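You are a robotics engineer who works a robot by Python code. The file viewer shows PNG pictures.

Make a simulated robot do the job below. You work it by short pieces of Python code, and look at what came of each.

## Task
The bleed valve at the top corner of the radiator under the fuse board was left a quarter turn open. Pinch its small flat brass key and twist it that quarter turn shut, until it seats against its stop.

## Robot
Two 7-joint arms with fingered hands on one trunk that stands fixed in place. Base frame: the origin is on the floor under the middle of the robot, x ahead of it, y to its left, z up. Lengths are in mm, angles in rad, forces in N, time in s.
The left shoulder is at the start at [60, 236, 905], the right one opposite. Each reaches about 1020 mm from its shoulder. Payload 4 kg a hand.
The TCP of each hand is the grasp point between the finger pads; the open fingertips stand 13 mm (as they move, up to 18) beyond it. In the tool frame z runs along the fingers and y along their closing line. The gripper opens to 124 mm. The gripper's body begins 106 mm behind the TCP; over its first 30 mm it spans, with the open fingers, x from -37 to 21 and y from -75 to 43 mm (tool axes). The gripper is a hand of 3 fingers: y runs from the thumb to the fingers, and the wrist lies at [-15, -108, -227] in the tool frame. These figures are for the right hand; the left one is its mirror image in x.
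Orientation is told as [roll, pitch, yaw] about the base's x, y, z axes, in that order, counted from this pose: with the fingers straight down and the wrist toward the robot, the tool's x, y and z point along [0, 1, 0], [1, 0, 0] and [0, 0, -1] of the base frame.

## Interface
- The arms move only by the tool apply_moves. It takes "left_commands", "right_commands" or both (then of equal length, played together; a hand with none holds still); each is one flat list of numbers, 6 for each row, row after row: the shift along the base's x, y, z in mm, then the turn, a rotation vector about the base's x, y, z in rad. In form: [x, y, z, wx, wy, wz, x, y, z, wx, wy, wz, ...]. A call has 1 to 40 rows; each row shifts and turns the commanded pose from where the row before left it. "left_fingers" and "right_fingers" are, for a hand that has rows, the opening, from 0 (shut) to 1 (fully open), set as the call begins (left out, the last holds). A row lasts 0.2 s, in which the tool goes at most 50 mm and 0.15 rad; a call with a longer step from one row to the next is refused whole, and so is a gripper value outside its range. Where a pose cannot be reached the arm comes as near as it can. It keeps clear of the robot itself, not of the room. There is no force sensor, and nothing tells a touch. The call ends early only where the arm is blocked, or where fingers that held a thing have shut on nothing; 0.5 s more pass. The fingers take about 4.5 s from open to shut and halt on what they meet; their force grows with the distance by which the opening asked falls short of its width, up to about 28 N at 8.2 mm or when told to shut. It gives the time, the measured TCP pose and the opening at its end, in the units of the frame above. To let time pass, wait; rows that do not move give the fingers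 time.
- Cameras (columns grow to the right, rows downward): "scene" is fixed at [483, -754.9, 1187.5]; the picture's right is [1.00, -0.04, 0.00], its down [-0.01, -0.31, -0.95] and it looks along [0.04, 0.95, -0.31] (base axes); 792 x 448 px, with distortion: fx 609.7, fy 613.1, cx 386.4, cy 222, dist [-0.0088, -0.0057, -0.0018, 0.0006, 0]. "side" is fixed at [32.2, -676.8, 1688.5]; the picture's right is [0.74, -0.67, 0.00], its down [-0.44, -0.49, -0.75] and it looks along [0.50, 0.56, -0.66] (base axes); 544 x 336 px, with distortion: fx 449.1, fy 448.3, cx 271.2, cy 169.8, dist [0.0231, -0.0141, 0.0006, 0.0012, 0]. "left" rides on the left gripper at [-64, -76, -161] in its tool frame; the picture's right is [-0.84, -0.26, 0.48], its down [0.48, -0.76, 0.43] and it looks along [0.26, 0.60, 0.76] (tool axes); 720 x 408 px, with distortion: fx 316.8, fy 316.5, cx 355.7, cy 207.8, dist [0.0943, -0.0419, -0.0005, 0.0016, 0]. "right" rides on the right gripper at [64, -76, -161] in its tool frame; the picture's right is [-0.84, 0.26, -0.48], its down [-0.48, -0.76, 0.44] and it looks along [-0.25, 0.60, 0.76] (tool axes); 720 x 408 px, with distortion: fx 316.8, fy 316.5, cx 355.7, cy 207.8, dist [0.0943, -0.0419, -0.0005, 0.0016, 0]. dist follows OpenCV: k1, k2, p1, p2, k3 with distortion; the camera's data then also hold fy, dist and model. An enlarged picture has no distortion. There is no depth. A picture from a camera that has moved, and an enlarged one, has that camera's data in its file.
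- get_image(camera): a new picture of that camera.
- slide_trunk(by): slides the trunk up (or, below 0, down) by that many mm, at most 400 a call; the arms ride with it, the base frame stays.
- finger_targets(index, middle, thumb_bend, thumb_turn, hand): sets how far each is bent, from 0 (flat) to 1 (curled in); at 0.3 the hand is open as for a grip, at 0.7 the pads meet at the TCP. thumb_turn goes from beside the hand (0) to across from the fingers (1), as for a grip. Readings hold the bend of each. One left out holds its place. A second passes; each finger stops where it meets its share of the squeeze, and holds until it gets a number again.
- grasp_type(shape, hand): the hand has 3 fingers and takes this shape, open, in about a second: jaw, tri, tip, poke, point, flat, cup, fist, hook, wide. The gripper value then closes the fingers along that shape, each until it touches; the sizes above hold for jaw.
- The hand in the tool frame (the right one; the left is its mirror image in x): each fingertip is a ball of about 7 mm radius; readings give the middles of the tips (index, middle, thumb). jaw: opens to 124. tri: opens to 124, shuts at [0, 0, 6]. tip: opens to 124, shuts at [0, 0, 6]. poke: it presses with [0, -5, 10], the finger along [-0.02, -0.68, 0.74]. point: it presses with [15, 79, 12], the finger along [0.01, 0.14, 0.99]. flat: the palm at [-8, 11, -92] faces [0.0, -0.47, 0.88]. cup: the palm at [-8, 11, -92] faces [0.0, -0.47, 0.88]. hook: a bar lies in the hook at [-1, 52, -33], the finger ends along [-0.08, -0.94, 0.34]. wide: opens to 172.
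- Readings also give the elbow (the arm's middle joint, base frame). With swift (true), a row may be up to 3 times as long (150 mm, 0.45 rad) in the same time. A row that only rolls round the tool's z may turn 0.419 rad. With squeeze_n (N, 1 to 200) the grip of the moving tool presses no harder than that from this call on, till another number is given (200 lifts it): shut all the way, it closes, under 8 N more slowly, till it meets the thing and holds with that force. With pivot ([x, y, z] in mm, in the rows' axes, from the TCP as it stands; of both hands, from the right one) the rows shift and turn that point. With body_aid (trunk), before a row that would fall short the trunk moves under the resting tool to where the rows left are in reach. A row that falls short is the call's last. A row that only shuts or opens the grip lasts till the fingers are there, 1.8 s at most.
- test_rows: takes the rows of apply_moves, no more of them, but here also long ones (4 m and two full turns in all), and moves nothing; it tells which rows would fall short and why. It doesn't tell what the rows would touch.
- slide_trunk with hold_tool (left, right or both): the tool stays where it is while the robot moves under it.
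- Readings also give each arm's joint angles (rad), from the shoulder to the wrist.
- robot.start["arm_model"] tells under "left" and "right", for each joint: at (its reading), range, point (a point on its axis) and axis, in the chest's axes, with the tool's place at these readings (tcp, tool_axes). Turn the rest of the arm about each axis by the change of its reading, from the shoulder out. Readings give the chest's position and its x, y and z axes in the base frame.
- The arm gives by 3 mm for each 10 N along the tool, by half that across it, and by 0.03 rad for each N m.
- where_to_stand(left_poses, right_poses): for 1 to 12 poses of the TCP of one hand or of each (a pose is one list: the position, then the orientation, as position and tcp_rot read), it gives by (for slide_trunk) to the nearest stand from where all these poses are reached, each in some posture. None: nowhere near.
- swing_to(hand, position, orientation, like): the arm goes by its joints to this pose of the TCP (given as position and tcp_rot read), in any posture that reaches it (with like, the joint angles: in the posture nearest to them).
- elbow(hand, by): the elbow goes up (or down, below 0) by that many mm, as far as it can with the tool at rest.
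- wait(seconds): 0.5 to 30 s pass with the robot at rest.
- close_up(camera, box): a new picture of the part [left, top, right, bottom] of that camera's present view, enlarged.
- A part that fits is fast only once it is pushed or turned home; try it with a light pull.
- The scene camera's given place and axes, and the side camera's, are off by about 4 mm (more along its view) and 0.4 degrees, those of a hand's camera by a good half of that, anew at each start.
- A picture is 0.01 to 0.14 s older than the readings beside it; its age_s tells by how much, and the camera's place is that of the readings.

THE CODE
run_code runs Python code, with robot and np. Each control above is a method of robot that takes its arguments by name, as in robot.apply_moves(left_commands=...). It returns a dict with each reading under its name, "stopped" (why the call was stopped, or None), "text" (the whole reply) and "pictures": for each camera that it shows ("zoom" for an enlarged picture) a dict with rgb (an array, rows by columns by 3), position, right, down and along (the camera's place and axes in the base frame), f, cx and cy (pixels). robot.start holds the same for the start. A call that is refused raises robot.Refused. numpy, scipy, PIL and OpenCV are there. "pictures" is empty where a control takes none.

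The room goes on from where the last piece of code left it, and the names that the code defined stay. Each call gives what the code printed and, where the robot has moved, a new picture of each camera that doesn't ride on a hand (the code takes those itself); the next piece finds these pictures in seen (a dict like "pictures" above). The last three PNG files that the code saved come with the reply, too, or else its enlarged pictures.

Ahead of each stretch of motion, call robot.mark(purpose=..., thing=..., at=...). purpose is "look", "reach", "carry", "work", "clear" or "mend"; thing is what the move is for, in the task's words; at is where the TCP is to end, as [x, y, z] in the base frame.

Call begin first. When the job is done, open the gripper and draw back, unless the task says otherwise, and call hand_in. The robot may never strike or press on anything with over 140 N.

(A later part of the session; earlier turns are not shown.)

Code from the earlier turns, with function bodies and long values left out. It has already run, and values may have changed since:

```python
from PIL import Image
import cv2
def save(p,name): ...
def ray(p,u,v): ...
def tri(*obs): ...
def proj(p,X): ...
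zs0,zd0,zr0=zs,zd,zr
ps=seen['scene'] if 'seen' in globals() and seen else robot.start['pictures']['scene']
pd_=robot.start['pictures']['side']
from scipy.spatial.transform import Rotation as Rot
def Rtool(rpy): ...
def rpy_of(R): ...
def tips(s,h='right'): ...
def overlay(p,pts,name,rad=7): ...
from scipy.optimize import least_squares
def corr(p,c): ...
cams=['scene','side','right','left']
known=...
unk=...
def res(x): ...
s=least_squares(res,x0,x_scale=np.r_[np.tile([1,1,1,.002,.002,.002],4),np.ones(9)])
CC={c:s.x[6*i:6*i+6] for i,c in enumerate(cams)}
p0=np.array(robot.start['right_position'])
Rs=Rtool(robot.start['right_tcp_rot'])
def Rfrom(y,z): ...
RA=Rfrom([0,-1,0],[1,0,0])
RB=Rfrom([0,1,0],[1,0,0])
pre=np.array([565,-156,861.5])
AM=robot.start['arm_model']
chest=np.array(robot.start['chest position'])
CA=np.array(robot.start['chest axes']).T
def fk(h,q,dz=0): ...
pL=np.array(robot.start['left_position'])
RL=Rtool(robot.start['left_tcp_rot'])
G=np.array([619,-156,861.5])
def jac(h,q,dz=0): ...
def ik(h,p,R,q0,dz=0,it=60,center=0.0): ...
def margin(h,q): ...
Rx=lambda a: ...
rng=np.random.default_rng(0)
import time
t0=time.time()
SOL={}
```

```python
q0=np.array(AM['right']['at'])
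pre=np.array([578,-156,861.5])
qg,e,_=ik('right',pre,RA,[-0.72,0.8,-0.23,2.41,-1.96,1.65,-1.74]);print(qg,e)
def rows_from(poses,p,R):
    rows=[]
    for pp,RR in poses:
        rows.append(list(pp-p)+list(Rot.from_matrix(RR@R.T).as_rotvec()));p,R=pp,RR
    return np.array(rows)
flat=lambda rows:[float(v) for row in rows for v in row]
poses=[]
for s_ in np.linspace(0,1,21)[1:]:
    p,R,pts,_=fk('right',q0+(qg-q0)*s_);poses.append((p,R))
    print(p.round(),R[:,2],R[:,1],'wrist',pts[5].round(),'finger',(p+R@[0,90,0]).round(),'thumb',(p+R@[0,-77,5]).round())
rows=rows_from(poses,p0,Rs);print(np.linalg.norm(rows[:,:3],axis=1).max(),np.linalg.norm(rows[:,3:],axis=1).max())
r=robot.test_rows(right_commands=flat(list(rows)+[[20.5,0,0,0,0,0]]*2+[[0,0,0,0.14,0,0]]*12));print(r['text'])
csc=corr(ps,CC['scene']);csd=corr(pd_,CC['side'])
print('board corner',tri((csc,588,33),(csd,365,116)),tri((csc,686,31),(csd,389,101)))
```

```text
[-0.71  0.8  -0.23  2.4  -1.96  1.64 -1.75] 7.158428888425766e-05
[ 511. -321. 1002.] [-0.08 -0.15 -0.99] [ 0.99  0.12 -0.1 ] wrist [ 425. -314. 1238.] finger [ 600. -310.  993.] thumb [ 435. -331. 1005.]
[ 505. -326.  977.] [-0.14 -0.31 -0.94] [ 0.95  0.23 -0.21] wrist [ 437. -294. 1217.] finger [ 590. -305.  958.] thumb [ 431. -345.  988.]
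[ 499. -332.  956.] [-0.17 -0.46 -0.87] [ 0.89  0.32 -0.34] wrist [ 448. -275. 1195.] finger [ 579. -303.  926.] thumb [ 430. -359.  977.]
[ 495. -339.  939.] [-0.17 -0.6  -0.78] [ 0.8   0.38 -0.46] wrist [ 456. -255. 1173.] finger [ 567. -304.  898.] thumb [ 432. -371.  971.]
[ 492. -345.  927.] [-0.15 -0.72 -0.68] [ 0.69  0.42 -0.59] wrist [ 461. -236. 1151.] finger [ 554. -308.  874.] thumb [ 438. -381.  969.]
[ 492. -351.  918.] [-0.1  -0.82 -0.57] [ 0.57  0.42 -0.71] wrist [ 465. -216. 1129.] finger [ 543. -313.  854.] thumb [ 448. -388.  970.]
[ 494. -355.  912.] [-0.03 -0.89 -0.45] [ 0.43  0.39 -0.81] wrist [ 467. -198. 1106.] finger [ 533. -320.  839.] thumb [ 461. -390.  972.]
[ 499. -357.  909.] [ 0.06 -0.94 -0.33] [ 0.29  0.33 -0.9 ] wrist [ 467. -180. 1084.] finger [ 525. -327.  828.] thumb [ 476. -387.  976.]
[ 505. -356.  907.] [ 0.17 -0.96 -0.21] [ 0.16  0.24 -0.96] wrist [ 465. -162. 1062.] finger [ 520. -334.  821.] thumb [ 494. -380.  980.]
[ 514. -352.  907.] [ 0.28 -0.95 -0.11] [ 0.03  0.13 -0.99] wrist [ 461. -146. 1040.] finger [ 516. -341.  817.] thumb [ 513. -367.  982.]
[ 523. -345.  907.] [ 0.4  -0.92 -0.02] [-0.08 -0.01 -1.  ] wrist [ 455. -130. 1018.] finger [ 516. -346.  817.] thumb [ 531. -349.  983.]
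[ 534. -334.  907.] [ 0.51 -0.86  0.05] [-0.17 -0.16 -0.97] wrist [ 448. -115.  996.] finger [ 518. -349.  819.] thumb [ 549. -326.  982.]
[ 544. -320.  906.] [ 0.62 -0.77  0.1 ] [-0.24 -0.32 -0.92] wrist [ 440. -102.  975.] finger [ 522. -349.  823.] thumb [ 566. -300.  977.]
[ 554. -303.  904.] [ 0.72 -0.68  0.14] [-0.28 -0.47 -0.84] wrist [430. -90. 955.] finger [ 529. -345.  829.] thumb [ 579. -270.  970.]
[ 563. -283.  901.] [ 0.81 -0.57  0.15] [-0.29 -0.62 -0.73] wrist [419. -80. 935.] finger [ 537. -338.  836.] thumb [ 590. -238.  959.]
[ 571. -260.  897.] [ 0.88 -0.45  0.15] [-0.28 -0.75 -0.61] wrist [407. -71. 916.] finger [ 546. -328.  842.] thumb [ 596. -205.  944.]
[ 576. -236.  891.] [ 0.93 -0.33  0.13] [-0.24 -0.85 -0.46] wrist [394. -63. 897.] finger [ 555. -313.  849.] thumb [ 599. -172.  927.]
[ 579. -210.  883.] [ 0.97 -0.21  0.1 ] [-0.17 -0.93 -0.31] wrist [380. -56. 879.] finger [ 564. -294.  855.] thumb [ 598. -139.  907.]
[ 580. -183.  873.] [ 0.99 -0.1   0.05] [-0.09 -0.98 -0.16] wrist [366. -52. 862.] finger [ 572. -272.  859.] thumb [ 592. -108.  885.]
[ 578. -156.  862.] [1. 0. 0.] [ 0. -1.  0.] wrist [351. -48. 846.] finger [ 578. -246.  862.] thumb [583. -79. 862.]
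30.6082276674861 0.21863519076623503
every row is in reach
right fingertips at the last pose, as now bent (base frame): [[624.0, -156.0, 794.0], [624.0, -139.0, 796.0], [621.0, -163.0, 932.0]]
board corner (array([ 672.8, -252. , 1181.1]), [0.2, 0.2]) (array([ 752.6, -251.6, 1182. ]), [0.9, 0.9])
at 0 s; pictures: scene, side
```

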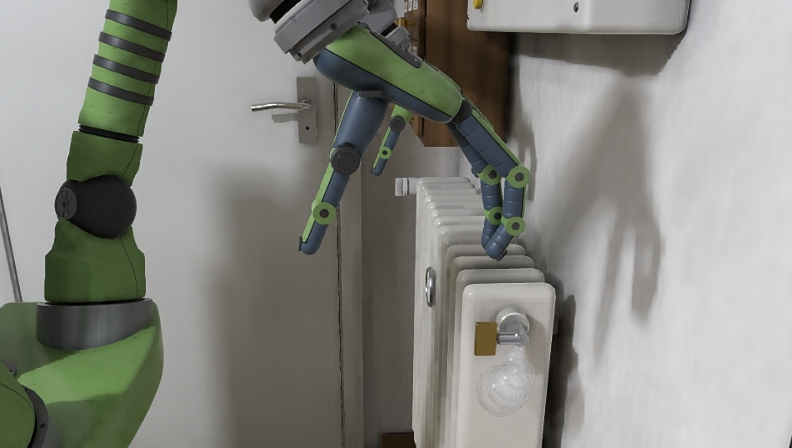

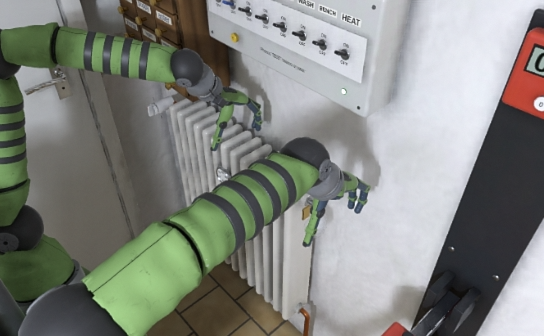

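```python
wA=Rot.from_matrix(RA@Rs.T).as_rotvec();Wt=np.array([-15,-108,-227.])
def path(lam,mu,n):
    poses=[]
    for s_ in np.linspace(0,1,n+1)[1:]:
        p,R,pts,_=fk('right',q0+(qg-q0)*s_)
        Rd=Rot.from_rotvec(wA*s_).as_matrix()@Rs
        Rb=Rot.from_rotvec(lam*Rot.from_matrix(R@Rd.T).as_rotvec()).as_matrix()@Rd
        pb=(1-mu)*(p0+(pre-p0)*s_)+mu*p
        poses.append((pb,Rb))
    poses[-1]=(pre,RA)
    return poses
for lam,mu in((0,0),(.2,0),(.35,0),(.35,.2),(.5,.2),(.5,.4),(.7,.4)):
    poses=path(lam,mu,22);rows=rows_from(poses,p0,Rs)
    q=q0.copy();qs=[q]
    for p,R in poses:
        q,e,_=ik('right',p,R,q);qs.append(q)
    qs=np.array(qs)
    r=robot.test_rows(right_commands=flat(list(rows)+[[20.5,0,0,0,0,0]]*2+[[0,0,0,0.14,0,0]]*12+[[-20,0,0,0,0,0]]*2))
    print(lam,mu,'rot %.2f max %.3f len %.0f'%(np.linalg.norm(rows[:,3:],axis=1).sum(),np.linalg.norm(rows[:,3:],axis=1).max(),np.linalg.norm(rows[:,:3],axis=1).sum()),'q6min %.2f q4max %.2f step %.2f'%(qs[:,5].min(),qs[:,3].max(),np.abs(np.diff(qs,axis=0)).max()),qs[-1],r['text'].split('\n')[0][:150])
```

```text
0 0 rot 2.10 max 0.095 len 242 q6min 0.14 q4max 2.57 step 0.95 [-2.25 -1.47 -2.01  2.57 -2.86  2.01  3.  ] right hand would fall short: row 12, 13, 14, 15, 16, 17, 18, 19, 20, 21, 22, 32, 33, 34, 35, 36, 38 (row 12: joint 4, 7 at its end (1 is at the should
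0.2 0 rot 2.13 max 1.293 len 242 q6min 0.30 q4max 2.57 step 1.59 [ 0.57  1.43  1.03  2.57 -2.86  2.01  3.  ] right hand would fall short: row 11, 12, 13, 14, 15, 16, 17, 18, 19, 20, 21, 22, 23, 24, 25, 26, 27, 28, 29, 30, 31, 32, 33, 34, 35, 36, 37, 38 (row 1
0.35 0 rot 2.52 max 2.192 len 242 q6min 0.53 q4max 2.57 step 2.44 [ 0.57  1.43  1.03  2.57 -2.86  2.01  3.  ] right hand would fall short: row 11, 12, 13, 14, 15, 16, 17, 18, 19, 20, 21, 22, 23, 24, 25, 26, 27, 28, 29, 30, 31, 32, 33, 34, 35, 36, 37, 38 (row 1
0.35 0.2 rot 2.52 max 2.192 len 249 q6min 0.49 q4max 2.57 step 2.50 [ 0.57  1.43  1.03  2.57 -2.86  2.01  3.  ] right hand would fall short: row 11, 12, 13, 14, 15, 16, 17, 18, 19, 20, 21, 22, 23, 24, 25, 26, 27, 28, 29, 30, 31, 32, 33, 34, 35, 36, 37, 38 (row 1
0.5 0.2 rot 4.16 max 3.091 len 249 q6min -0.88 q4max 2.50 step 2.16 [ 1.71 -1.26  2.15  2.4   1.36 -0.88  1.64] right hand would fall short: row 11, 12, 13, 14, 15, 16, 17, 18, 19, 20, 21, 22, 23, 24, 25, 26, 27, 28, 29, 30, 31, 32, 33, 34, 35, 36, 37, 38 (row 1
0.5 0.4 rot 4.16 max 3.091 len 267 q6min -1.24 q4max 2.55 step 2.35 [ 1.96 -0.99  2.42  2.4   1.29 -1.24  1.54] right hand would fall short: row 11, 12, 13, 14, 15, 16, 17, 18, 19, 20, 21, 22, 23, 24, 25, 26, 27, 28, 29, 30, 31, 32, 33, 34, 35, 36, 37, 38 (row 1
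0.7 0.4 rot 4.23 max 1.994 len 267 q6min 0.79 q4max 2.40 step 0.92 [-0.6   0.79 -0.12  2.4  -1.99  1.72 -1.78] every row is in reach
at 0 s; pictures: scene, side
```

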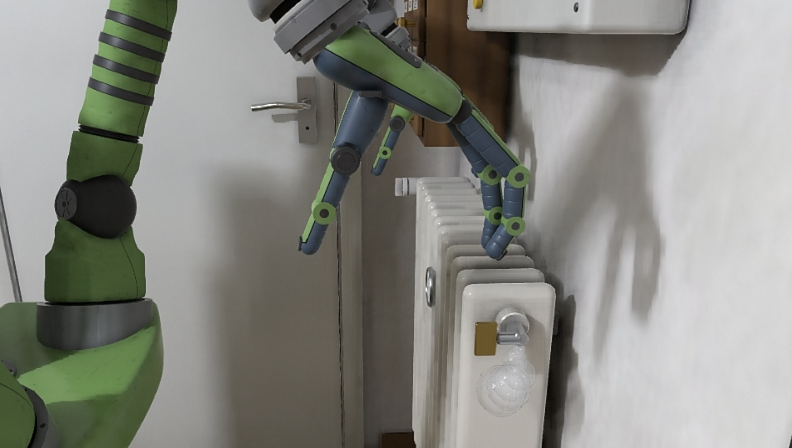

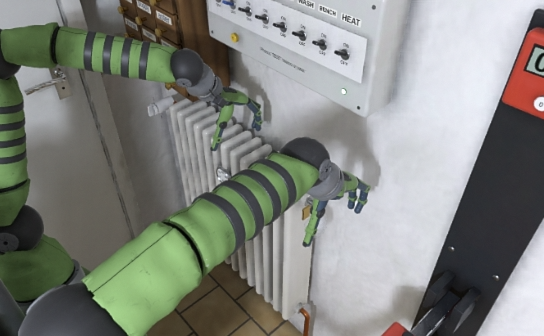

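```python
qf,e,_=ik('right',pre,RA,[-0.71,0.8,-0.23,2.4,1.18,-1.64,1.39]);print(qf,e)
poses=[]
for s_ in np.linspace(0,1,25)[1:]:
    p,R,pts,_=fk('right',q0+(qf-q0)*s_);poses.append((p,R))
    print(p.round(),R[:,2],R[:,1],'wrist',pts[5].round(),'finger',(p+R@[0,90,0]).round(),'thumb',(p+R@[0,-77,5]).round())
rows=rows_from(poses,p0,Rs);print(np.linalg.norm(rows[:,:3],axis=1).sum(),np.linalg.norm(rows[:,3:],axis=1).sum(),np.linalg.norm(rows[:,3:],axis=1).max())
r=robot.test_rows(right_commands=flat(list(rows)+[[20.5,0,0,0,0,0]]*2+[[0,0,0,0.14,0,0]]*12));print(r['text'])
```

```text
[-0.71  0.8  -0.23  2.4   1.18 -1.65  1.4 ] 2.8783322604521464e-05
[ 538. -278. 1022.] [ 0.03  0.11 -0.99] [ 1.   -0.01  0.03] wrist [ 423. -317. 1242.] finger [ 628. -279. 1025.] thumb [ 461. -277. 1014.]
[ 556. -240. 1013.] [ 0.06  0.21 -0.97] [ 1.   -0.02  0.06] wrist [ 433. -301. 1224.] finger [ 645. -242. 1018.] thumb [ 479. -237. 1003.]
[ 571. -204. 1005.] [ 0.09  0.32 -0.94] [ 1.   -0.05  0.08] wrist [ 443. -285. 1206.] finger [ 661. -209. 1013.] thumb [ 495. -199.  995.]
[ 585. -171.  999.] [ 0.12  0.41 -0.9 ] [ 0.99 -0.09  0.09] wrist [ 450. -268. 1188.] finger [ 674. -179. 1007.] thumb [ 509. -162.  988.]
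[ 598. -141.  994.] [ 0.15  0.5  -0.85] [ 0.99 -0.14  0.09] wrist [ 457. -252. 1169.] finger [ 686. -153. 1002.] thumb [ 522. -127.  982.]
[ 609. -114.  988.] [ 0.18  0.58 -0.8 ] [ 0.98 -0.19  0.08] wrist [ 461. -236. 1151.] finger [ 697. -131.  996.] thumb [535. -96. 978.]
[620. -90. 983.] [ 0.22  0.64 -0.73] [ 0.97 -0.25  0.06] wrist [ 465. -220. 1132.] finger [ 707. -113.  989.] thumb [547. -67. 974.]
[631. -71. 977.] [ 0.26  0.7  -0.67] [ 0.95 -0.32  0.04] wrist [ 467. -204. 1114.] finger [716. -99. 981.] thumb [559. -43. 971.]
[640. -55. 971.] [ 0.31  0.73 -0.61] [ 0.92 -0.38  0.01] wrist [ 467. -189. 1095.] finger [723. -89. 972.] thumb [570. -22. 967.]
[649. -43. 963.] [ 0.36  0.76 -0.54] [ 0.89 -0.45 -0.02] wrist [ 466. -174. 1076.] finger [729. -83. 961.] thumb [582.  -5. 962.]
[657. -35. 954.] [ 0.42  0.76 -0.49] [ 0.86 -0.51 -0.06] wrist [ 464. -159. 1058.] finger [734. -81. 949.] thumb [593.   8. 956.]
[663. -31. 944.] [ 0.49  0.76 -0.44] [ 0.81 -0.58 -0.09] wrist [ 461. -146. 1040.] finger [737. -83. 936.] thumb [603.  17. 950.]
[669. -30. 934.] [ 0.55  0.74 -0.39] [ 0.76 -0.64 -0.13] wrist [ 456. -133. 1022.] finger [737. -88. 922.] thumb [613.  22. 941.]
[672. -33. 922.] [ 0.62  0.7  -0.35] [ 0.7  -0.69 -0.16] wrist [ 451. -120. 1004.] finger [735. -96. 908.] thumb [621.  24. 932.]
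[673. -39. 910.] [ 0.68  0.66 -0.31] [ 0.64 -0.75 -0.18] wrist [ 444. -109.  986.] finger [ 731. -106.  894.] thumb [628.  22. 922.]
[672. -48. 898.] [ 0.75  0.6  -0.28] [ 0.57 -0.8  -0.19] wrist [437. -98. 969.] finger [ 724. -120.  880.] thumb [632.  17. 911.]
[669. -59. 886.] [ 0.81  0.53 -0.26] [ 0.5  -0.84 -0.2 ] wrist [428. -89. 952.] finger [ 714. -135.  868.] thumb [635.   9. 900.]
[663. -72. 876.] [ 0.86  0.46 -0.23] [ 0.42 -0.88 -0.2 ] wrist [419. -80. 935.] finger [ 701. -151.  857.] thumb [635.  -1. 890.]
[655. -86. 867.] [ 0.9   0.38 -0.2 ] [ 0.35 -0.92 -0.19] wrist [409. -72. 919.] finger [ 686. -169.  850.] thumb [632. -13. 880.]
[ 643. -101.  860.] [ 0.94  0.3  -0.18] [ 0.27 -0.95 -0.17] wrist [398. -65. 903.] finger [ 668. -186.  845.] thumb [627. -27. 872.]
[ 630. -116.  856.] [ 0.97  0.22 -0.14] [ 0.2  -0.97 -0.14] wrist [387. -59. 888.] finger [ 648. -204.  843.] thumb [620. -41. 866.]
[ 614. -131.  855.] [ 0.99  0.14 -0.1 ] [ 0.13 -0.99 -0.1 ] wrist [376. -55. 874.] finger [ 626. -220.  846.] thumb [610. -54. 862.]
[ 597. -145.  857.] [ 1.    0.06 -0.05] [ 0.06 -1.   -0.05] wrist [364. -51. 860.] finger [ 602. -234.  852.] thumb [597. -67. 860.]
[ 578. -156.  862.] [ 1.  0. -0.] [ 0. -1. -0.] wrist [351. -48. 846.] finger [ 578. -246.  862.] thumb [583. -79. 862.]
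552.7642557423515 2.5175496215648687 0.11457167367335341
every row is in reach
right fingertips at the last pose, as now bent (base frame): [[624.0, -156.0, 794.0], [624.0, -139.0, 796.0], [621.0, -162.0, 932.0]]
at 0 s; pictures: scene, side
```

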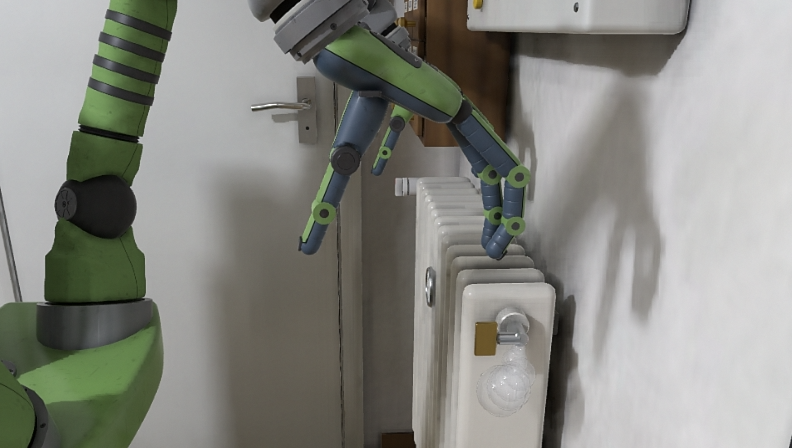

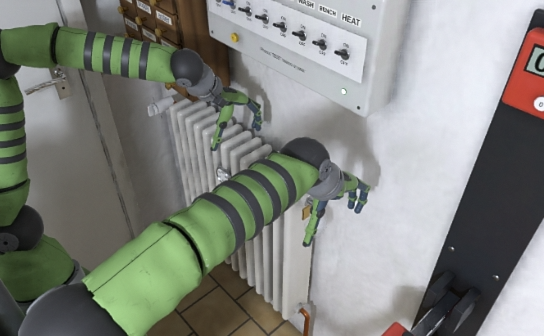

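```python
HP=np.array([[0,90,-20],[0,72,12],[0,-77,8],[0,0,16],[64,-76,-161]])
def qpath(x,qe,n):
    s_=np.linspace(0,1,n+1)[:,None]
    return q0+(qe-q0)*s_+x[:7]*np.sin(np.pi*s_)+x[7:14]*np.sin(2*np.pi*s_)
def cost(x,qe,n=16):
    qs=qpath(x,qe,n);F=[fk('right',q) for q in qs]
    P=np.array([f[0] for f in F]);Rr=Rot.from_matrix(np.array([f[1] for f in F]))
    out=[np.diff(P,axis=0).ravel()/120,(Rr[1:]*Rr[:-1].inv()).as_rotvec().ravel(),0.8*np.diff(qs,axis=0).ravel()]
    H=np.array([f[0]+HP@f[1].T for f in F]).reshape(-1,3)
    out.append(np.maximum(0,np.minimum(np.minimum(H[:,0]-592,960-H[:,2]),H[:,1]+230))/10)
    rg=np.array(AM['right']['range']);out.append(10*np.maximum(0,0.14-np.minimum(qs-rg[:,0],rg[:,1]-qs)).ravel())
    return np.concatenate(out)
OPT={}
for nm,qe in(('plain',qg),('flip',qf)):
    o=least_squares(cost,np.zeros(14),args=(qe,),max_nfev=25);OPT[nm]=o.x
    qs=qpath(o.x,qe,24);poses=[fk('right',q)[:2] for q in qs[1:]];rows=rows_from(poses,p0,Rs)
    print(nm,o.cost,np.linalg.norm(rows[:,:3],axis=1).sum(),np.linalg.norm(rows[:,3:],axis=1).sum(),np.linalg.norm(rows[:,3:],axis=1).max())
    for q in qs[::2]:
        p,R,pts,_=fk('right',q);print('  ',q,p.round(),R[:,2],'wrist',pts[5].round(),'elbow',pts[3].round())
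    r=robot.test_rows(right_commands=flat(list(rows)+[[20.5,0,0,0,0,0]]*2+[[0,0,0,0.14,0,0]]*12));print(r['text'])
```

```text
plain 0.8861195033791243 244.55617825411667 4.239733066965897 0.18500631420974892
   [-0.23 -0.15 -0.13  1.91 -0.51  0.79  0.24] [ 518. -317. 1032.] [ 0.  0. -1.] wrist [ 410. -333. 1259.] elbow [  40. -381. 1276.]
   [-0.3  -0.06 -0.11  1.89 -0.62  0.9   0.07] [ 520. -305. 1013.] [-0.08 -0.25 -0.97] wrist [ 438. -286. 1250.] elbow [  75. -372. 1279.]
   [-0.37  0.03 -0.09  1.87 -0.72  1.   -0.09] [ 523. -294. 1000.] [-0.1  -0.49 -0.86] wrist [ 459. -235. 1236.] elbow [ 109. -357. 1281.]
   [-0.44  0.13 -0.08  1.88 -0.83  1.1  -0.25] [ 526. -282.  987.] [-0.06 -0.7  -0.71] wrist [ 473. -181. 1211.] elbow [ 141. -337. 1282.]
   [-0.5   0.22 -0.07  1.9  -0.94  1.19 -0.41] [ 530. -269.  974.] [ 0.03 -0.86 -0.51] wrist [ 480. -127. 1175.] elbow [ 172. -312. 1280.]
   [-0.55  0.32 -0.07  1.94 -1.04  1.27 -0.56] [ 534. -256.  959.] [ 0.17 -0.94 -0.3 ] wrist [ 476.  -79. 1128.] elbow [ 200. -283. 1275.]
   [-0.59  0.42 -0.07  2.   -1.16  1.34 -0.7 ] [ 538. -243.  944.] [ 0.34 -0.94 -0.1 ] wrist [ 464.  -41. 1075.] elbow [ 224. -253. 1268.]
   [-0.63  0.51 -0.08  2.08 -1.28  1.4  -0.86] [ 544. -230.  930.] [ 0.52 -0.85  0.06] wrist [ 445.  -17. 1021.] elbow [ 244. -225. 1258.]
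   [-0.66  0.59 -0.1   2.15 -1.4   1.46 -1.02] [ 551. -216.  916.] [ 0.69 -0.7   0.17] wrist [423.  -7. 971.] elbow [ 261. -199. 1247.]
   [-0.68  0.66 -0.12  2.22 -1.53  1.51 -1.19] [ 560. -202.  904.] [ 0.83 -0.52  0.2 ] wrist [402.  -8. 928.] elbow [ 274. -177. 1236.]
   [-0.7   0.71 -0.15  2.29 -1.67  1.56 -1.37] [ 568. -187.  891.] [ 0.93 -0.32  0.18] wrist [383. -17. 894.] elbow [ 285. -160. 1225.]
   [-0.71  0.76 -0.19  2.35 -1.82  1.6  -1.55] [ 575. -172.  878.] [ 0.98 -0.15  0.11] wrist [366. -32. 868.] elbow [ 293. -147. 1215.]
   [-0.71  0.8  -0.23  2.4  -1.96  1.64 -1.75] [ 578. -156.  862.] [1. 0. 0.] wrist [351. -48. 846.] elbow [ 301. -136. 1206.]
every row is in reach
right fingertips at the last pose, as now bent (base frame): [[624.0, -156.0, 794.0], [624.0, -139.0, 796.0], [621.0, -162.0, 932.0]]
flip 0.7768774826793257 320.06048026967807 2.3404503872313196 0.13657958004554424
   [-0.23 -0.15 -0.13  1.91 -0.51  0.79  0.24] [ 518. -317. 1032.] [ 0.  0. -1.] wrist [ 410. -333. 1259.] elbow [  40. -381. 1276.]
   [-0.26 -0.18 -0.23  2.03 -0.33  0.55  0.2 ] [ 528. -298. 1008.] [ 0.11  0.2  -0.97] wrist [ 396. -353. 1215.] elbow [  28. -389. 1272.]
   [-0.29 -0.2  -0.32  2.14 -0.14  0.3   0.17] [ 542. -281.  998.] [ 0.25  0.38 -0.89] wrist [ 381. -362. 1174.] elbow [  21. -395. 1269.]
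   [-0.35 -0.2  -0.39  2.24  0.07  0.04  0.17] [ 562. -265. 1001.] [ 0.41  0.5  -0.77] wrist [ 370. -352. 1139.] elbow [  22. -400. 1267.]
   [-0.44 -0.18 -0.42  2.32  0.31 -0.22  0.18] [ 583. -250. 1009.] [ 0.56  0.54 -0.63] wrist [ 366. -323. 1113.] elbow [  35. -400. 1268.]
   [-0.54 -0.12 -0.43  2.37  0.55 -0.49  0.23] [ 598. -234. 1011.] [ 0.69  0.51 -0.51] wrist [ 365. -279. 1093.] elbow [  57. -392. 1272.]
   [-0.64 -0.03 -0.41  2.41  0.79 -0.75  0.31] [ 604. -217. 1003.] [ 0.8   0.42 -0.44] wrist [ 364. -224. 1077.] elbow [  86. -372. 1279.]
   [-0.73  0.08 -0.37  2.43  1.   -0.98  0.42] [ 598. -199.  988.] [ 0.87  0.29 -0.4 ] wrist [ 359. -167. 1058.] elbow [ 118. -339. 1286.]
   [-0.8   0.2  -0.33  2.43  1.15 -1.18  0.57] [ 587. -182.  970.] [ 0.92  0.16 -0.35] wrist [ 353. -115. 1032.] elbow [ 150. -296. 1288.]
   [-0.83  0.35 -0.29  2.43  1.24 -1.35  0.75] [ 577. -170.  952.] [ 0.96  0.06 -0.29] wrist [348. -76. 997.] elbow [ 182. -249. 1284.]
   [-0.82  0.49 -0.26  2.42  1.27 -1.47  0.95] [ 573. -162.  930.] [ 0.98 -0.01 -0.19] wrist [348. -53. 953.] elbow [ 218. -204. 1269.]
   [-0.77  0.65 -0.24  2.41  1.24 -1.57  1.17] [ 576. -157.  900.] [ 1.   -0.02 -0.09] wrist [351. -45. 902.] elbow [ 259. -166. 1243.]
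   [-0.71  0.8  -0.23  2.4   1.18 -1.65  1.4 ] [ 578. -156.  862.] [ 1.  0. -0.] wrist [351. -48. 846.] elbow [ 301. -136. 1206.]
every row is in reach
right fingertips at the last pose, as now bent (base frame): [[624.0, -156.0, 794.0], [624.0, -139.0, 796.0], [621.0, -162.0, 932.0]]
at 0 s; pictures: scene, side
```

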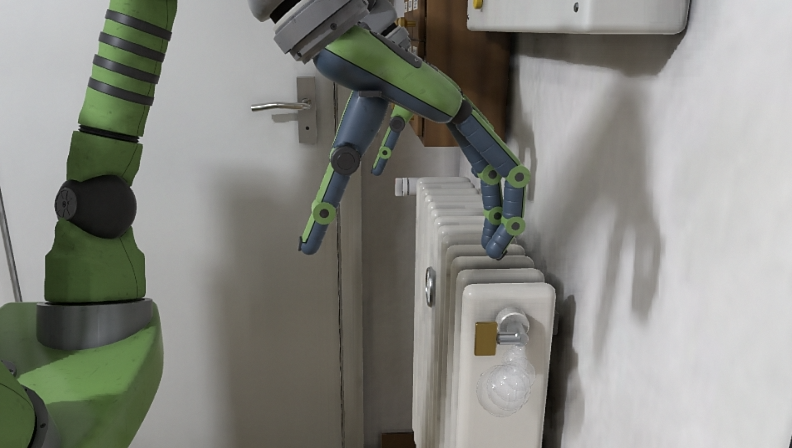

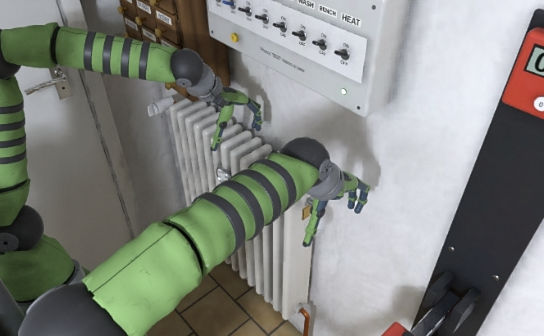

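```python
qs=qpath(OPT['flip'],qf,24);poses=[fk('right',q)[:2] for q in qs[1:]];poses[-1]=(pre,RA)
rows=rows_from(poses,p0,Rs)
robot.mark(purpose='reach',thing='brass key of the bleed valve',at=[float(v) for v in pre])
st=robot.apply_moves(right_commands=flat(rows),right_fingers=0.3);print(st['text'])
r=robot.get_image(camera='right'); pr1=r['pictures']['right']; save(pr1,'a.png')
K=np.array([625,-156,861.5])
def zoom(cam,p,X,w,asp):
    u=proj(p,X);H,W=p['rgb'].shape[:2];h=w*asp
    l=int(np.clip(u[0]-w/2,0,W-w));t=int(np.clip(u[1]-h/2,0,H-h))
    return robot.close_up(camera=cam,box=[l,t,l+int(w),t+int(h)])['pictures']['zoom']
zr1=zoom('right',pr1,K,130,408/720);save(zr1,'b.png')
pl1=robot.get_image(camera='left')['pictures']['left'];save(pl1,'c.png')
KP=s.x[24:].reshape(-1,3);print([proj(zr1,X) for X in KP],[proj(corr(zr1,CC['right']),X) for X in KP])
```

```text
clock: 6.1
left_position: [584.6, 64.4, 1001.9]
left_tcp_rot: [-0.001, 0.003, 0.001]
left_finger_gap: 123.5
left_shape: jaw
left_bend: [0.3, 0.3, 0.3, 0.98]
left_fingertips: [[-7.0, 69.6, 4.8], [8.3, 69.1, 5.2], [0.0, -69.3, 1.3]]
left_joint angles: [-0.525, 0.251, 0.035, 1.763, -0.824, 0.866, 0.908]
left_elbow: [178.1, 298.2, 1284.6]
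right_position: [578.0, -155.3, 863.1]
right_tcp_rot: [1.568, -0.002, -1.574]
right_finger_gap: 37.2
right_shape: jaw
right_bend: [0.58, 0.58, 0.58, 1.0]
right_fingertips: [[7.2, 25.8, 4.8], [-9.7, 25.7, 4.9], [-0.2, -27.3, 8.4]]
right_joint angles: [-0.531, 0.778, -0.033, 2.407, 1.134, -1.777, 1.335]
right_elbow: [326.0, -181.1, 1200.0]
right joints allow a turn about the tool's z of: [2.094, -2.793]
trunk travel left (down, up): [-268.0, 322.0]
chest position: [2.0, 0.1, 905.7]
chest axes: [[1.0, 0.0, -0.0017], [0.0, 1.0, -0.0002], [0.0017, 0.0002, 1.0]]
[array([258.09, 127.47]), array([205.84, 175.28]), array([524.22, 255.48])] [array([250.71, 127.8 ]), array([198.32, 175.97]), array([519.81, 257.07])]
at 6 s; pictures: scene, side, a.png, b.png, c.png
```

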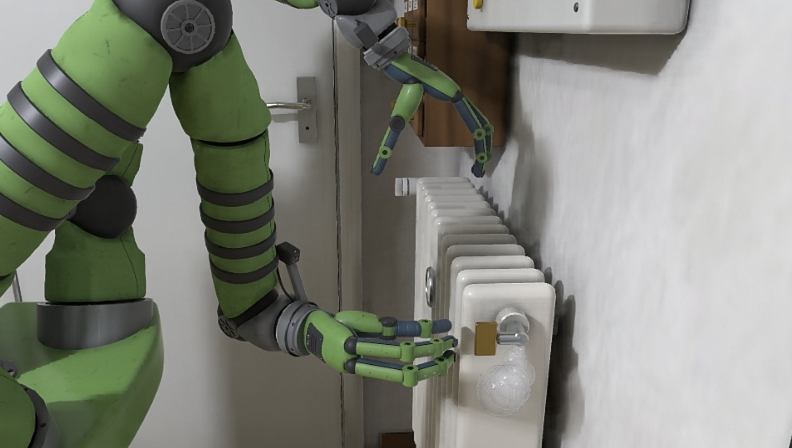

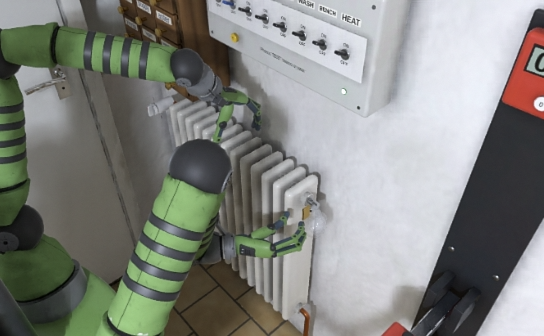

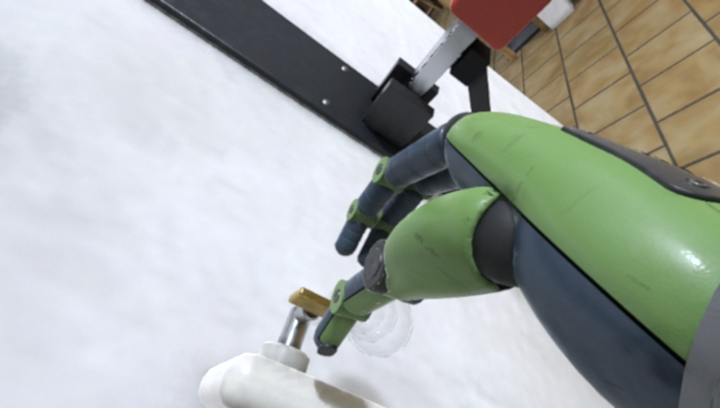

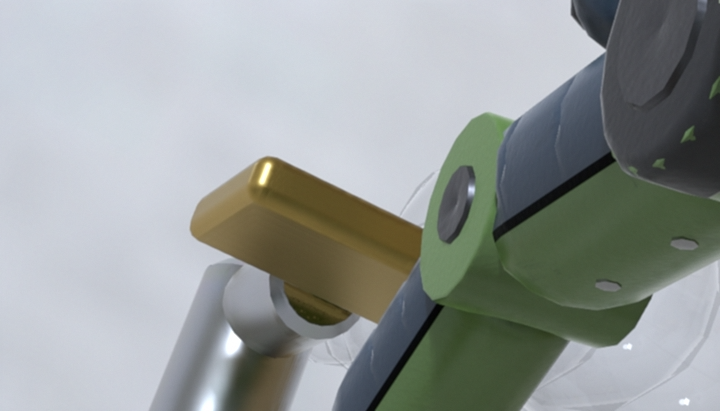

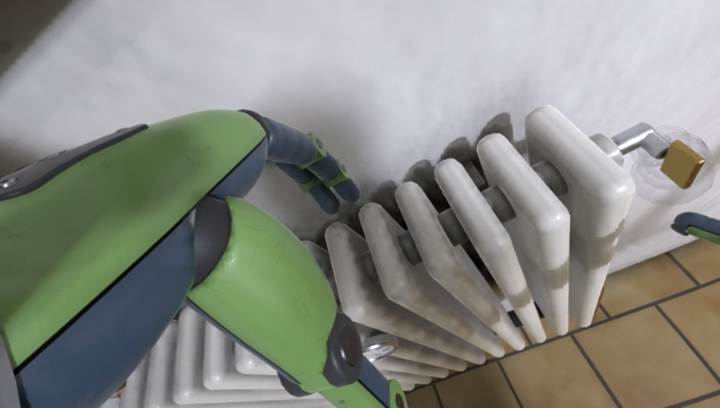

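```python
T1=tips(st);print(T1)
M=np.array([605,-155,862])
zs1=zoom('scene',seen['scene'],M,132,448/792);zd1=zoom('side',seen['side'],M,70,336/544)
zl1=robot.close_up(camera='left',box=[590,125,720,255])['pictures']['zoom']
for z,c,n in((zs1,'scene','a.png'),(zd1,'side','b.png'),(zl1,'left','c.png')):
    overlay(corr(z,CC[c]),T1,n);print(c,[proj(corr(z,CC[c]),t) for t in T1],[proj(corr(z,CC[c]),t) for t in KP],z['position'],z['along'])
```

```text
[[ 582.74 -181.1   870.34]
 [ 582.79 -181.03  853.44]
 [ 586.49 -128.03  862.82]]
scene [array([261.4 , 278.34]), array([258.9 , 363.34]), array([237.2 , 176.62])] [array([415.29, 155.92]), array([532.35, 158.18]), array([410.32, 340.32])] [ 483.  -754.9 1187.5] [ 0.04  0.95 -0.31]
side [array([273.44, 240.63]), array([271.14, 276.21]), array([164.43, 160.37])] [array([288.91, 126.39]), array([335.24,  96.2 ]), array([285.53, 205.48])] [  32.2 -676.8 1688.5] [ 0.5   0.56 -0.66]
left [array([888.49, 180.51]), array([850.25, 218.39]), array([583.79, 302.32])] [array([636.19, 112.82]), array([554.9 ,  53.85]), array([589.73, 191.67])] [ 508.7    0.2 1163.2] [ 0.6   0.26 -0.76]
at 6 s; pictures: a.png, b.png, c.png
```

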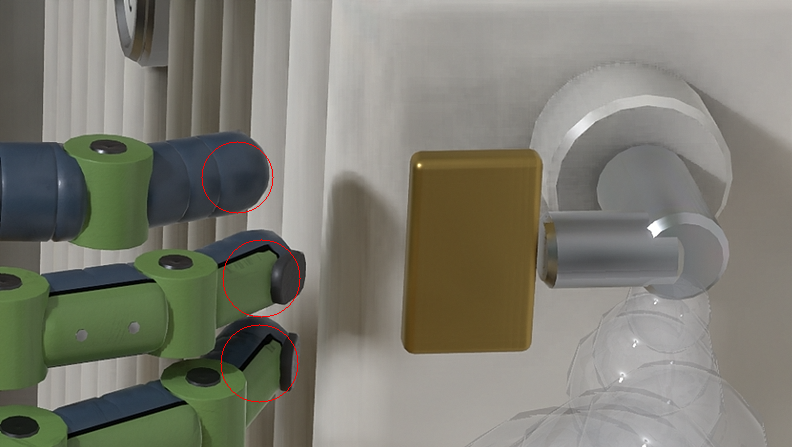

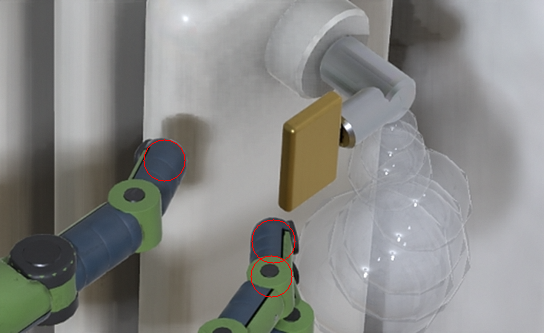

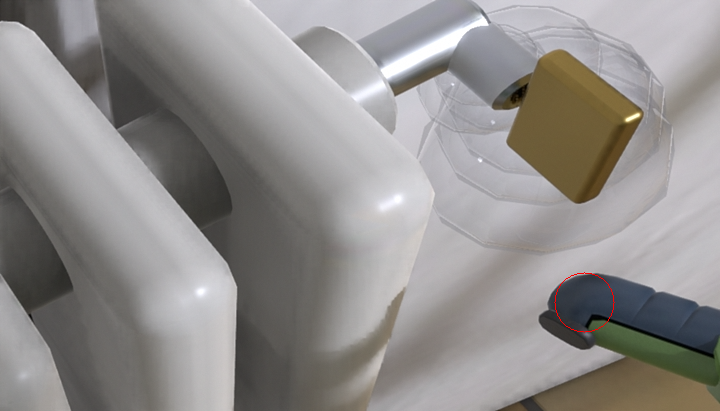

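```python
def keymask(p):
    hsv=cv2.cvtColor(np.ascontiguousarray(p['rgb']),cv2.COLOR_RGB2HSV)
    m=((hsv[...,0]>=14)&(hsv[...,0]<=28)&(hsv[...,1]>95)).astype(np.uint8)
    m=cv2.morphologyEx(m,cv2.MORPH_CLOSE,np.ones((3,3),np.uint8))
    return m
known2=[('scene',zs1,T1[2],(235,167)),('scene',zs1,T1[0],(258,267)),('scene',zs1,T1[1],(256,353)),
('side',zd1,T1[2],(165,158)),('side',zd1,T1[0],(273,238)),('left',zl1,T1[2],(580,303)),('right',pr1,T1[0],(345.5,245.5))]
unk2=[[('scene',zs1,(416,158)),('side',zd1,(290,127)),('right',zr1,(260,181)),('left',zl1,(632,116))],
[('scene',zs1,(536,156)),('side',zd1,(335,98)),('right',zr1,(205,223)),('left',zl1,(552,58))],
[('scene',zs1,(408,343)),('side',zd1,(286,205)),('left',zl1,(586,194))]]
def res2(x):
    C={c:x[6*i:6*i+6] for i,c in enumerate(cams)};P=x[24:33].reshape(-1,3);d0=x[33:36];e0={'right':x[36:42],'left':x[42:48]};out=list(d0/1.5)
    for c in cams:
        k=1 if c in('scene','side') else .55
        out+=list(C[c][:3]/(k*np.array([3,3,5])))+list(C[c][3:]/(k*0.005))
    for c in e0: out+=list(e0[c][:3]/1.0)+list(e0[c][3:]/0.003)
    def r_(c,p,X,u,sg,old):
        cc=C[c]+(e0[c] if old and c in e0 else 0)
        z=(X-p['position'])@p['along']; return list((proj(corr(p,cc),X)-u)*z/p['f']/sg)
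    for c,p,X,u in known: out+=r_(c,p,X+(d0 if c in('scene','side') else 0),u,1.2,False)
    for c,p,X,u in known2: out+=r_(c,p,X,u,0.7,False)
    for X,obs,obs2 in zip(P,unk,unk2):
        for c,p,u in obs: out+=r_(c,p,X,u,0.7,True)
        for c,p,u in obs2: out+=r_(c,p,X,u,0.5,False)
    return np.array(out)
s2=least_squares(res2,np.r_[s.x,np.zeros(15)],x_scale='jac')
print(s2.x[24:33].reshape(3,3),s2.cost,s2.x[33:36],np.sqrt(np.diag(np.linalg.inv(s2.jac.T@s2.jac)))[24:33]);print(s2.x[:24].reshape(4,6)*[1,1,1,57,57,57])
CC={c:s2.x[6*i:6*i+6] for i,c in enumerate(cams)};KP=s2.x[24:33].reshape(3,3)
c=lambda z,n:corr(z,CC[n])
print('collar',tri((c(zs1,'scene'),545,249),(c(zr1,'right'),317,292),(c(zl1,'left'),515,91),(c(zd1,'side'),344,131)))
print('stem end',tri((c(zs1,'scene'),686,256),(c(zd1,'side'),403,99),(c(zr0,'right'),456,181)))
print('stem base',tri((c(zs1,'scene'),642,188),(c(zd1,'side'),335,60),(c(zr0,'right'),336,133)))
zz=zoom('right',pr1,T1.mean(0)+[15,0,0],240,408/720);overlay(c(zz,'right'),T1,'a.png')
```

```text
[[ 615.35 -155.65  878.12]
 [ 636.9  -155.57  877.2 ]
 [ 615.8  -155.97  840.54]] 32.612948391206615 [-0.18 -0.54 -0.89] [0.38 0.4  0.42 0.4  0.41 0.43 0.39 0.42 0.5 ]
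[[ 2.66  1.11  2.87  0.21  0.49  0.25]
 [-0.12 -0.49 -1.27  0.08  0.24  0.26]
 [ 0.37 -2.04  7.12  0.02 -0.04 -0.01]
 [-1.19 -0.57  5.   -0.05 -0.13 -0.04]]
collar (array([ 641.2, -155.2,  858.3]), [0.9, 0.8, 0.5, 1.2])
stem end (array([ 666.9, -160.5,  860.2]), [2.0, 1.3, 3.2])
stem base (array([ 664.8, -132. ,  858.6]), [0.6, 1.6, 2.1])
at 6 s; pictures: a.png
```

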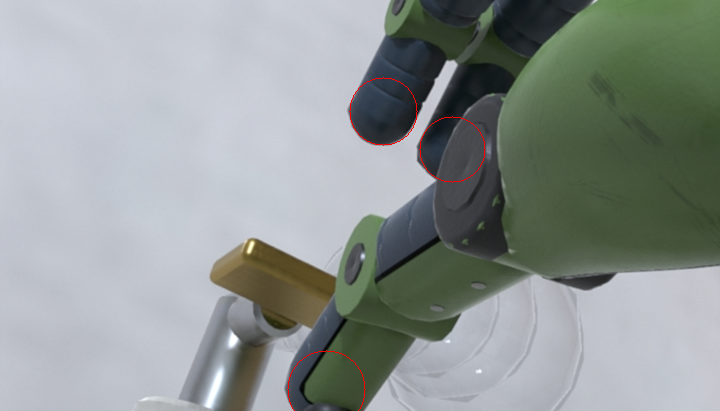

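```python
G=np.array([621,-155.3,859.5]);d=G-np.array(st['right_position'])
rows=[[d[0]*a,d[1]*b,d[2]*b,0,0,0] for a,b in((.3,.5),(.32,.35),(.25,.15),(.13,0))]
print(robot.test_rows(right_commands=flat(rows+[[0,0,0,0.14,0,0]]*13+[[-20,0,0,0,0,0]]*2))['text'])
robot.mark(purpose='reach',thing='brass key of the bleed valve',at=[float(v) for v in G])
st=robot.apply_moves(right_commands=flat(rows),right_fingers=0.17)
def show(st):
    print({k:v for k,v in st.items() if k.startswith('right') or k in('stopped','clock')})
show(st)
K=np.array([626,-155.3,858.8])
def look():
    global zs2,zd2,zl2,zr2,prr
    prr=robot.get_image(camera='right')['pictures']['right']
    zs2=zoom('scene',ps,K-[8,0,0],132,448/792);zd2=zoom('side',pd_,K-[8,0,0],70,336/544)
    zl2=robot.close_up(camera='left',box=[590,115,720,215])['pictures']['zoom']
    zr2=zoom('right',prr,K,160,408/720)
    save(zs2,'a.png');save(zr2,'c.png')
    a=Image.fromarray(zd2['rgb']);b=Image.fromarray(zl2['rgb']);im=Image.new('RGB',(a.width+b.width,max(a.height,b.height)));im.paste(a,(0,0));im.paste(b,(a.width,0));im.save('b.png')
look()
```

```text
every row is in reach
right fingertips at the last pose, as now bent (base frame): [[586.0, -156.0, 832.0], [586.0, -140.0, 837.0], [589.0, -162.0, 886.0]]
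{'stopped': None, 'clock': 7.5, 'right_position': [621.1, -154.9, 859.2], 'right_tcp_rot': [1.568, -0.002, -1.574], 'right_finger_gap': 21.4, 'right_shape': 'jaw', 'right_bend': [0.63, 0.63, 0.63, 1.0], 'right_fingertips': [[7.8, 16.5, 4.8], [-9.1, 17.1, 5.8], [0.0, -18.1, 8.3]], 'right_joint angles': [-0.499, 0.801, -0.065, 2.297, 1.07, -1.717, 1.269], 'right_elbow': [335.6, -178.6, 1187.6], "right joints allow a turn about the tool's z of": [2.094, -4.712]}
at 8 s; pictures: scene, side, a.png, c.png, b.png
```

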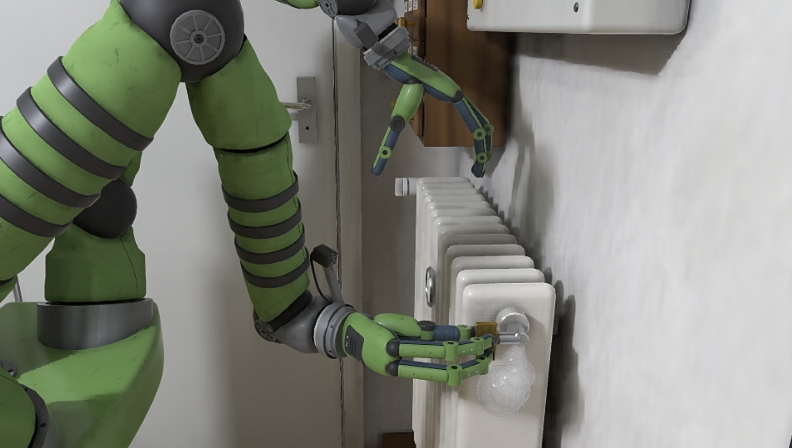

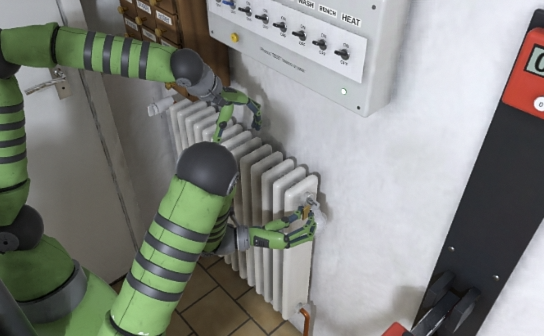

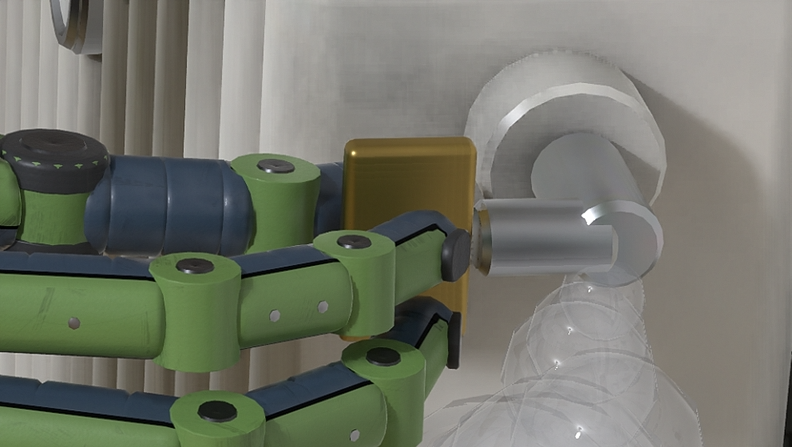

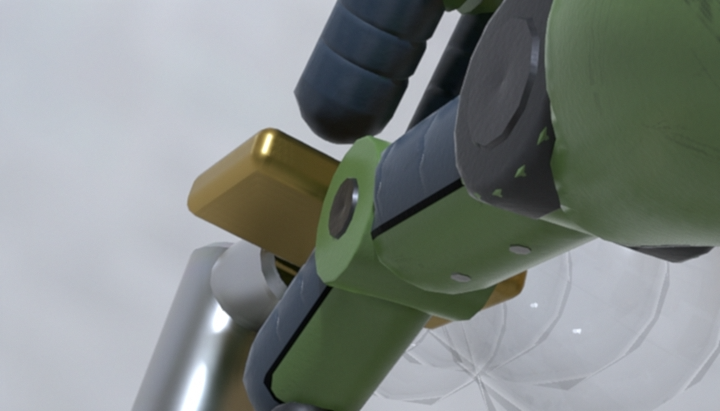

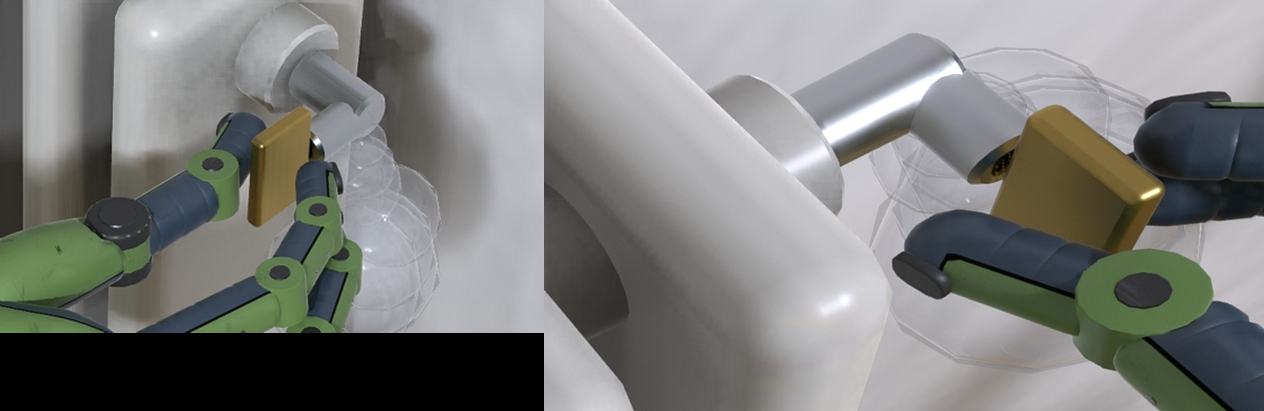

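```python
robot.mark(purpose='reach',thing='brass key of the bleed valve',at=[float(v) for v in G])
st=robot.apply_moves(right_commands=[0.]*6,right_fingers=0.0);show(st);print(tips(st));look()
```

```text
{'stopped': None, 'clock': 9.2, 'right_position': [620.0, -154.5, 861.2], 'right_tcp_rot': [1.569, -0.003, -1.581], 'right_finger_gap': 6.9, 'right_shape': 'jaw', 'right_bend': [0.7, 0.68, 0.66, 1.0], 'right_fingertips': [[8.3, 6.0, 4.5], [-9.4, 8.8, 5.1], [-2.0, -11.1, 7.3]], 'right_joint angles': [-0.503, 0.803, -0.063, 2.293, 1.082, -1.721, 1.267], 'right_elbow': [335.5, -179.4, 1190.8], "right joints allow a turn about the tool's z of": [2.094, -4.712]}
[[ 624.45 -160.52  869.51]
 [ 624.99 -163.38  851.82]
 [ 627.41 -143.48  859.15]]
at 9 s; pictures: scene, side, a.png, c.png, b.png
```

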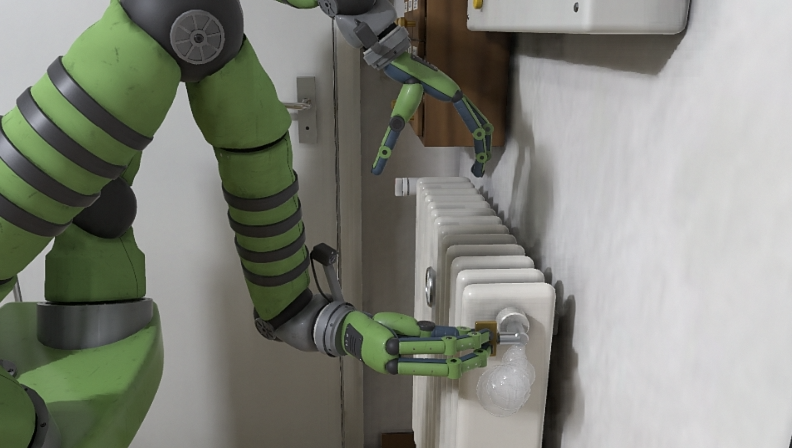

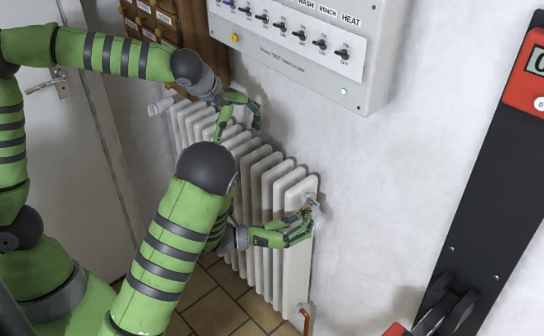

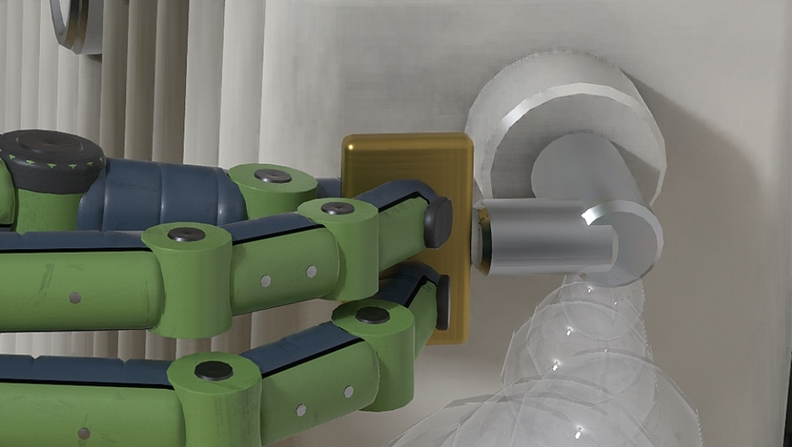

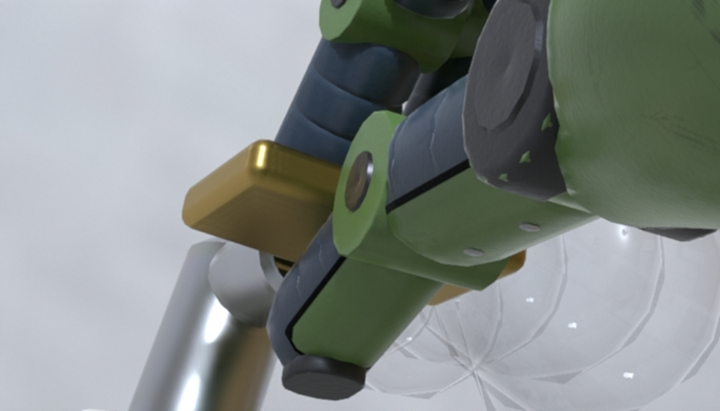

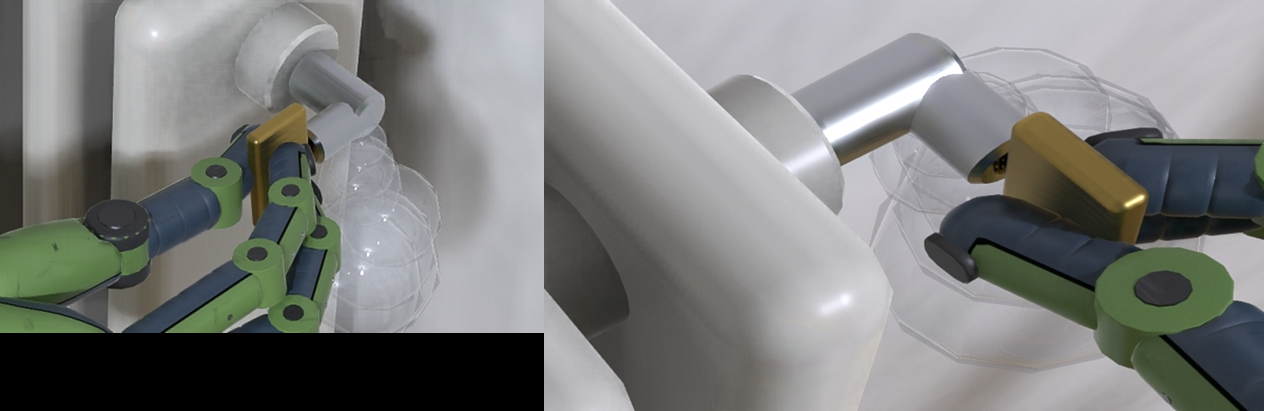

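```python
o=np.array([0,1.2,-0.5]);ang=0.0
def twist(steps):
    global ang
    rows=[]
    for a in steps:
        rows.append(list(Rx(ang)@o-Rx(ang+a)@o)+[a,0,0]);ang+=a
    return rows
def keyang(st):
    t=tips(st);d=t[0]-t[1];return np.degrees(np.arctan2(-d[1],d[2]))
def handang(st):
    return np.degrees(Rot.from_matrix(Rtool(st['right_tcp_rot'])@RA.T).as_rotvec())
robot.mark(purpose='work',thing='brass key of the bleed valve',at=[float(v) for v in G])
st=robot.apply_moves(right_commands=flat(twist([.07]+[.11]*8+[.07])));show(st);print(tips(st),keyang(st),handang(st));look()
```

```text
{'stopped': None, 'clock': 11.9, 'right_position': [620.7, -155.5, 860.2], 'right_tcp_rot': [1.558, 1.016, -1.591], 'right_finger_gap': 6.4, 'right_shape': 'jaw', 'right_bend': [0.7, 0.7, 0.66, 1.0], 'right_fingertips': [[4.3, 6.4, 4.8], [-8.7, 6.9, 5.8], [-3.1, -12.3, 6.9]], 'right_joint angles': [-0.265, 0.506, 0.192, 2.351, 1.1, -1.119, 1.803], 'right_elbow': [276.9, -286.3, 1237.9], "right joints allow a turn about the tool's z of": [1.047, -5.76]}
[[ 625.41 -162.57  856.99]
 [ 626.46 -151.79  849.71]
 [ 627.74 -146.45  868.98]] 55.96499821539143 [58.22  0.08 -0.68]
at 12 s; pictures: scene, side, a.png, c.png, b.png
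```

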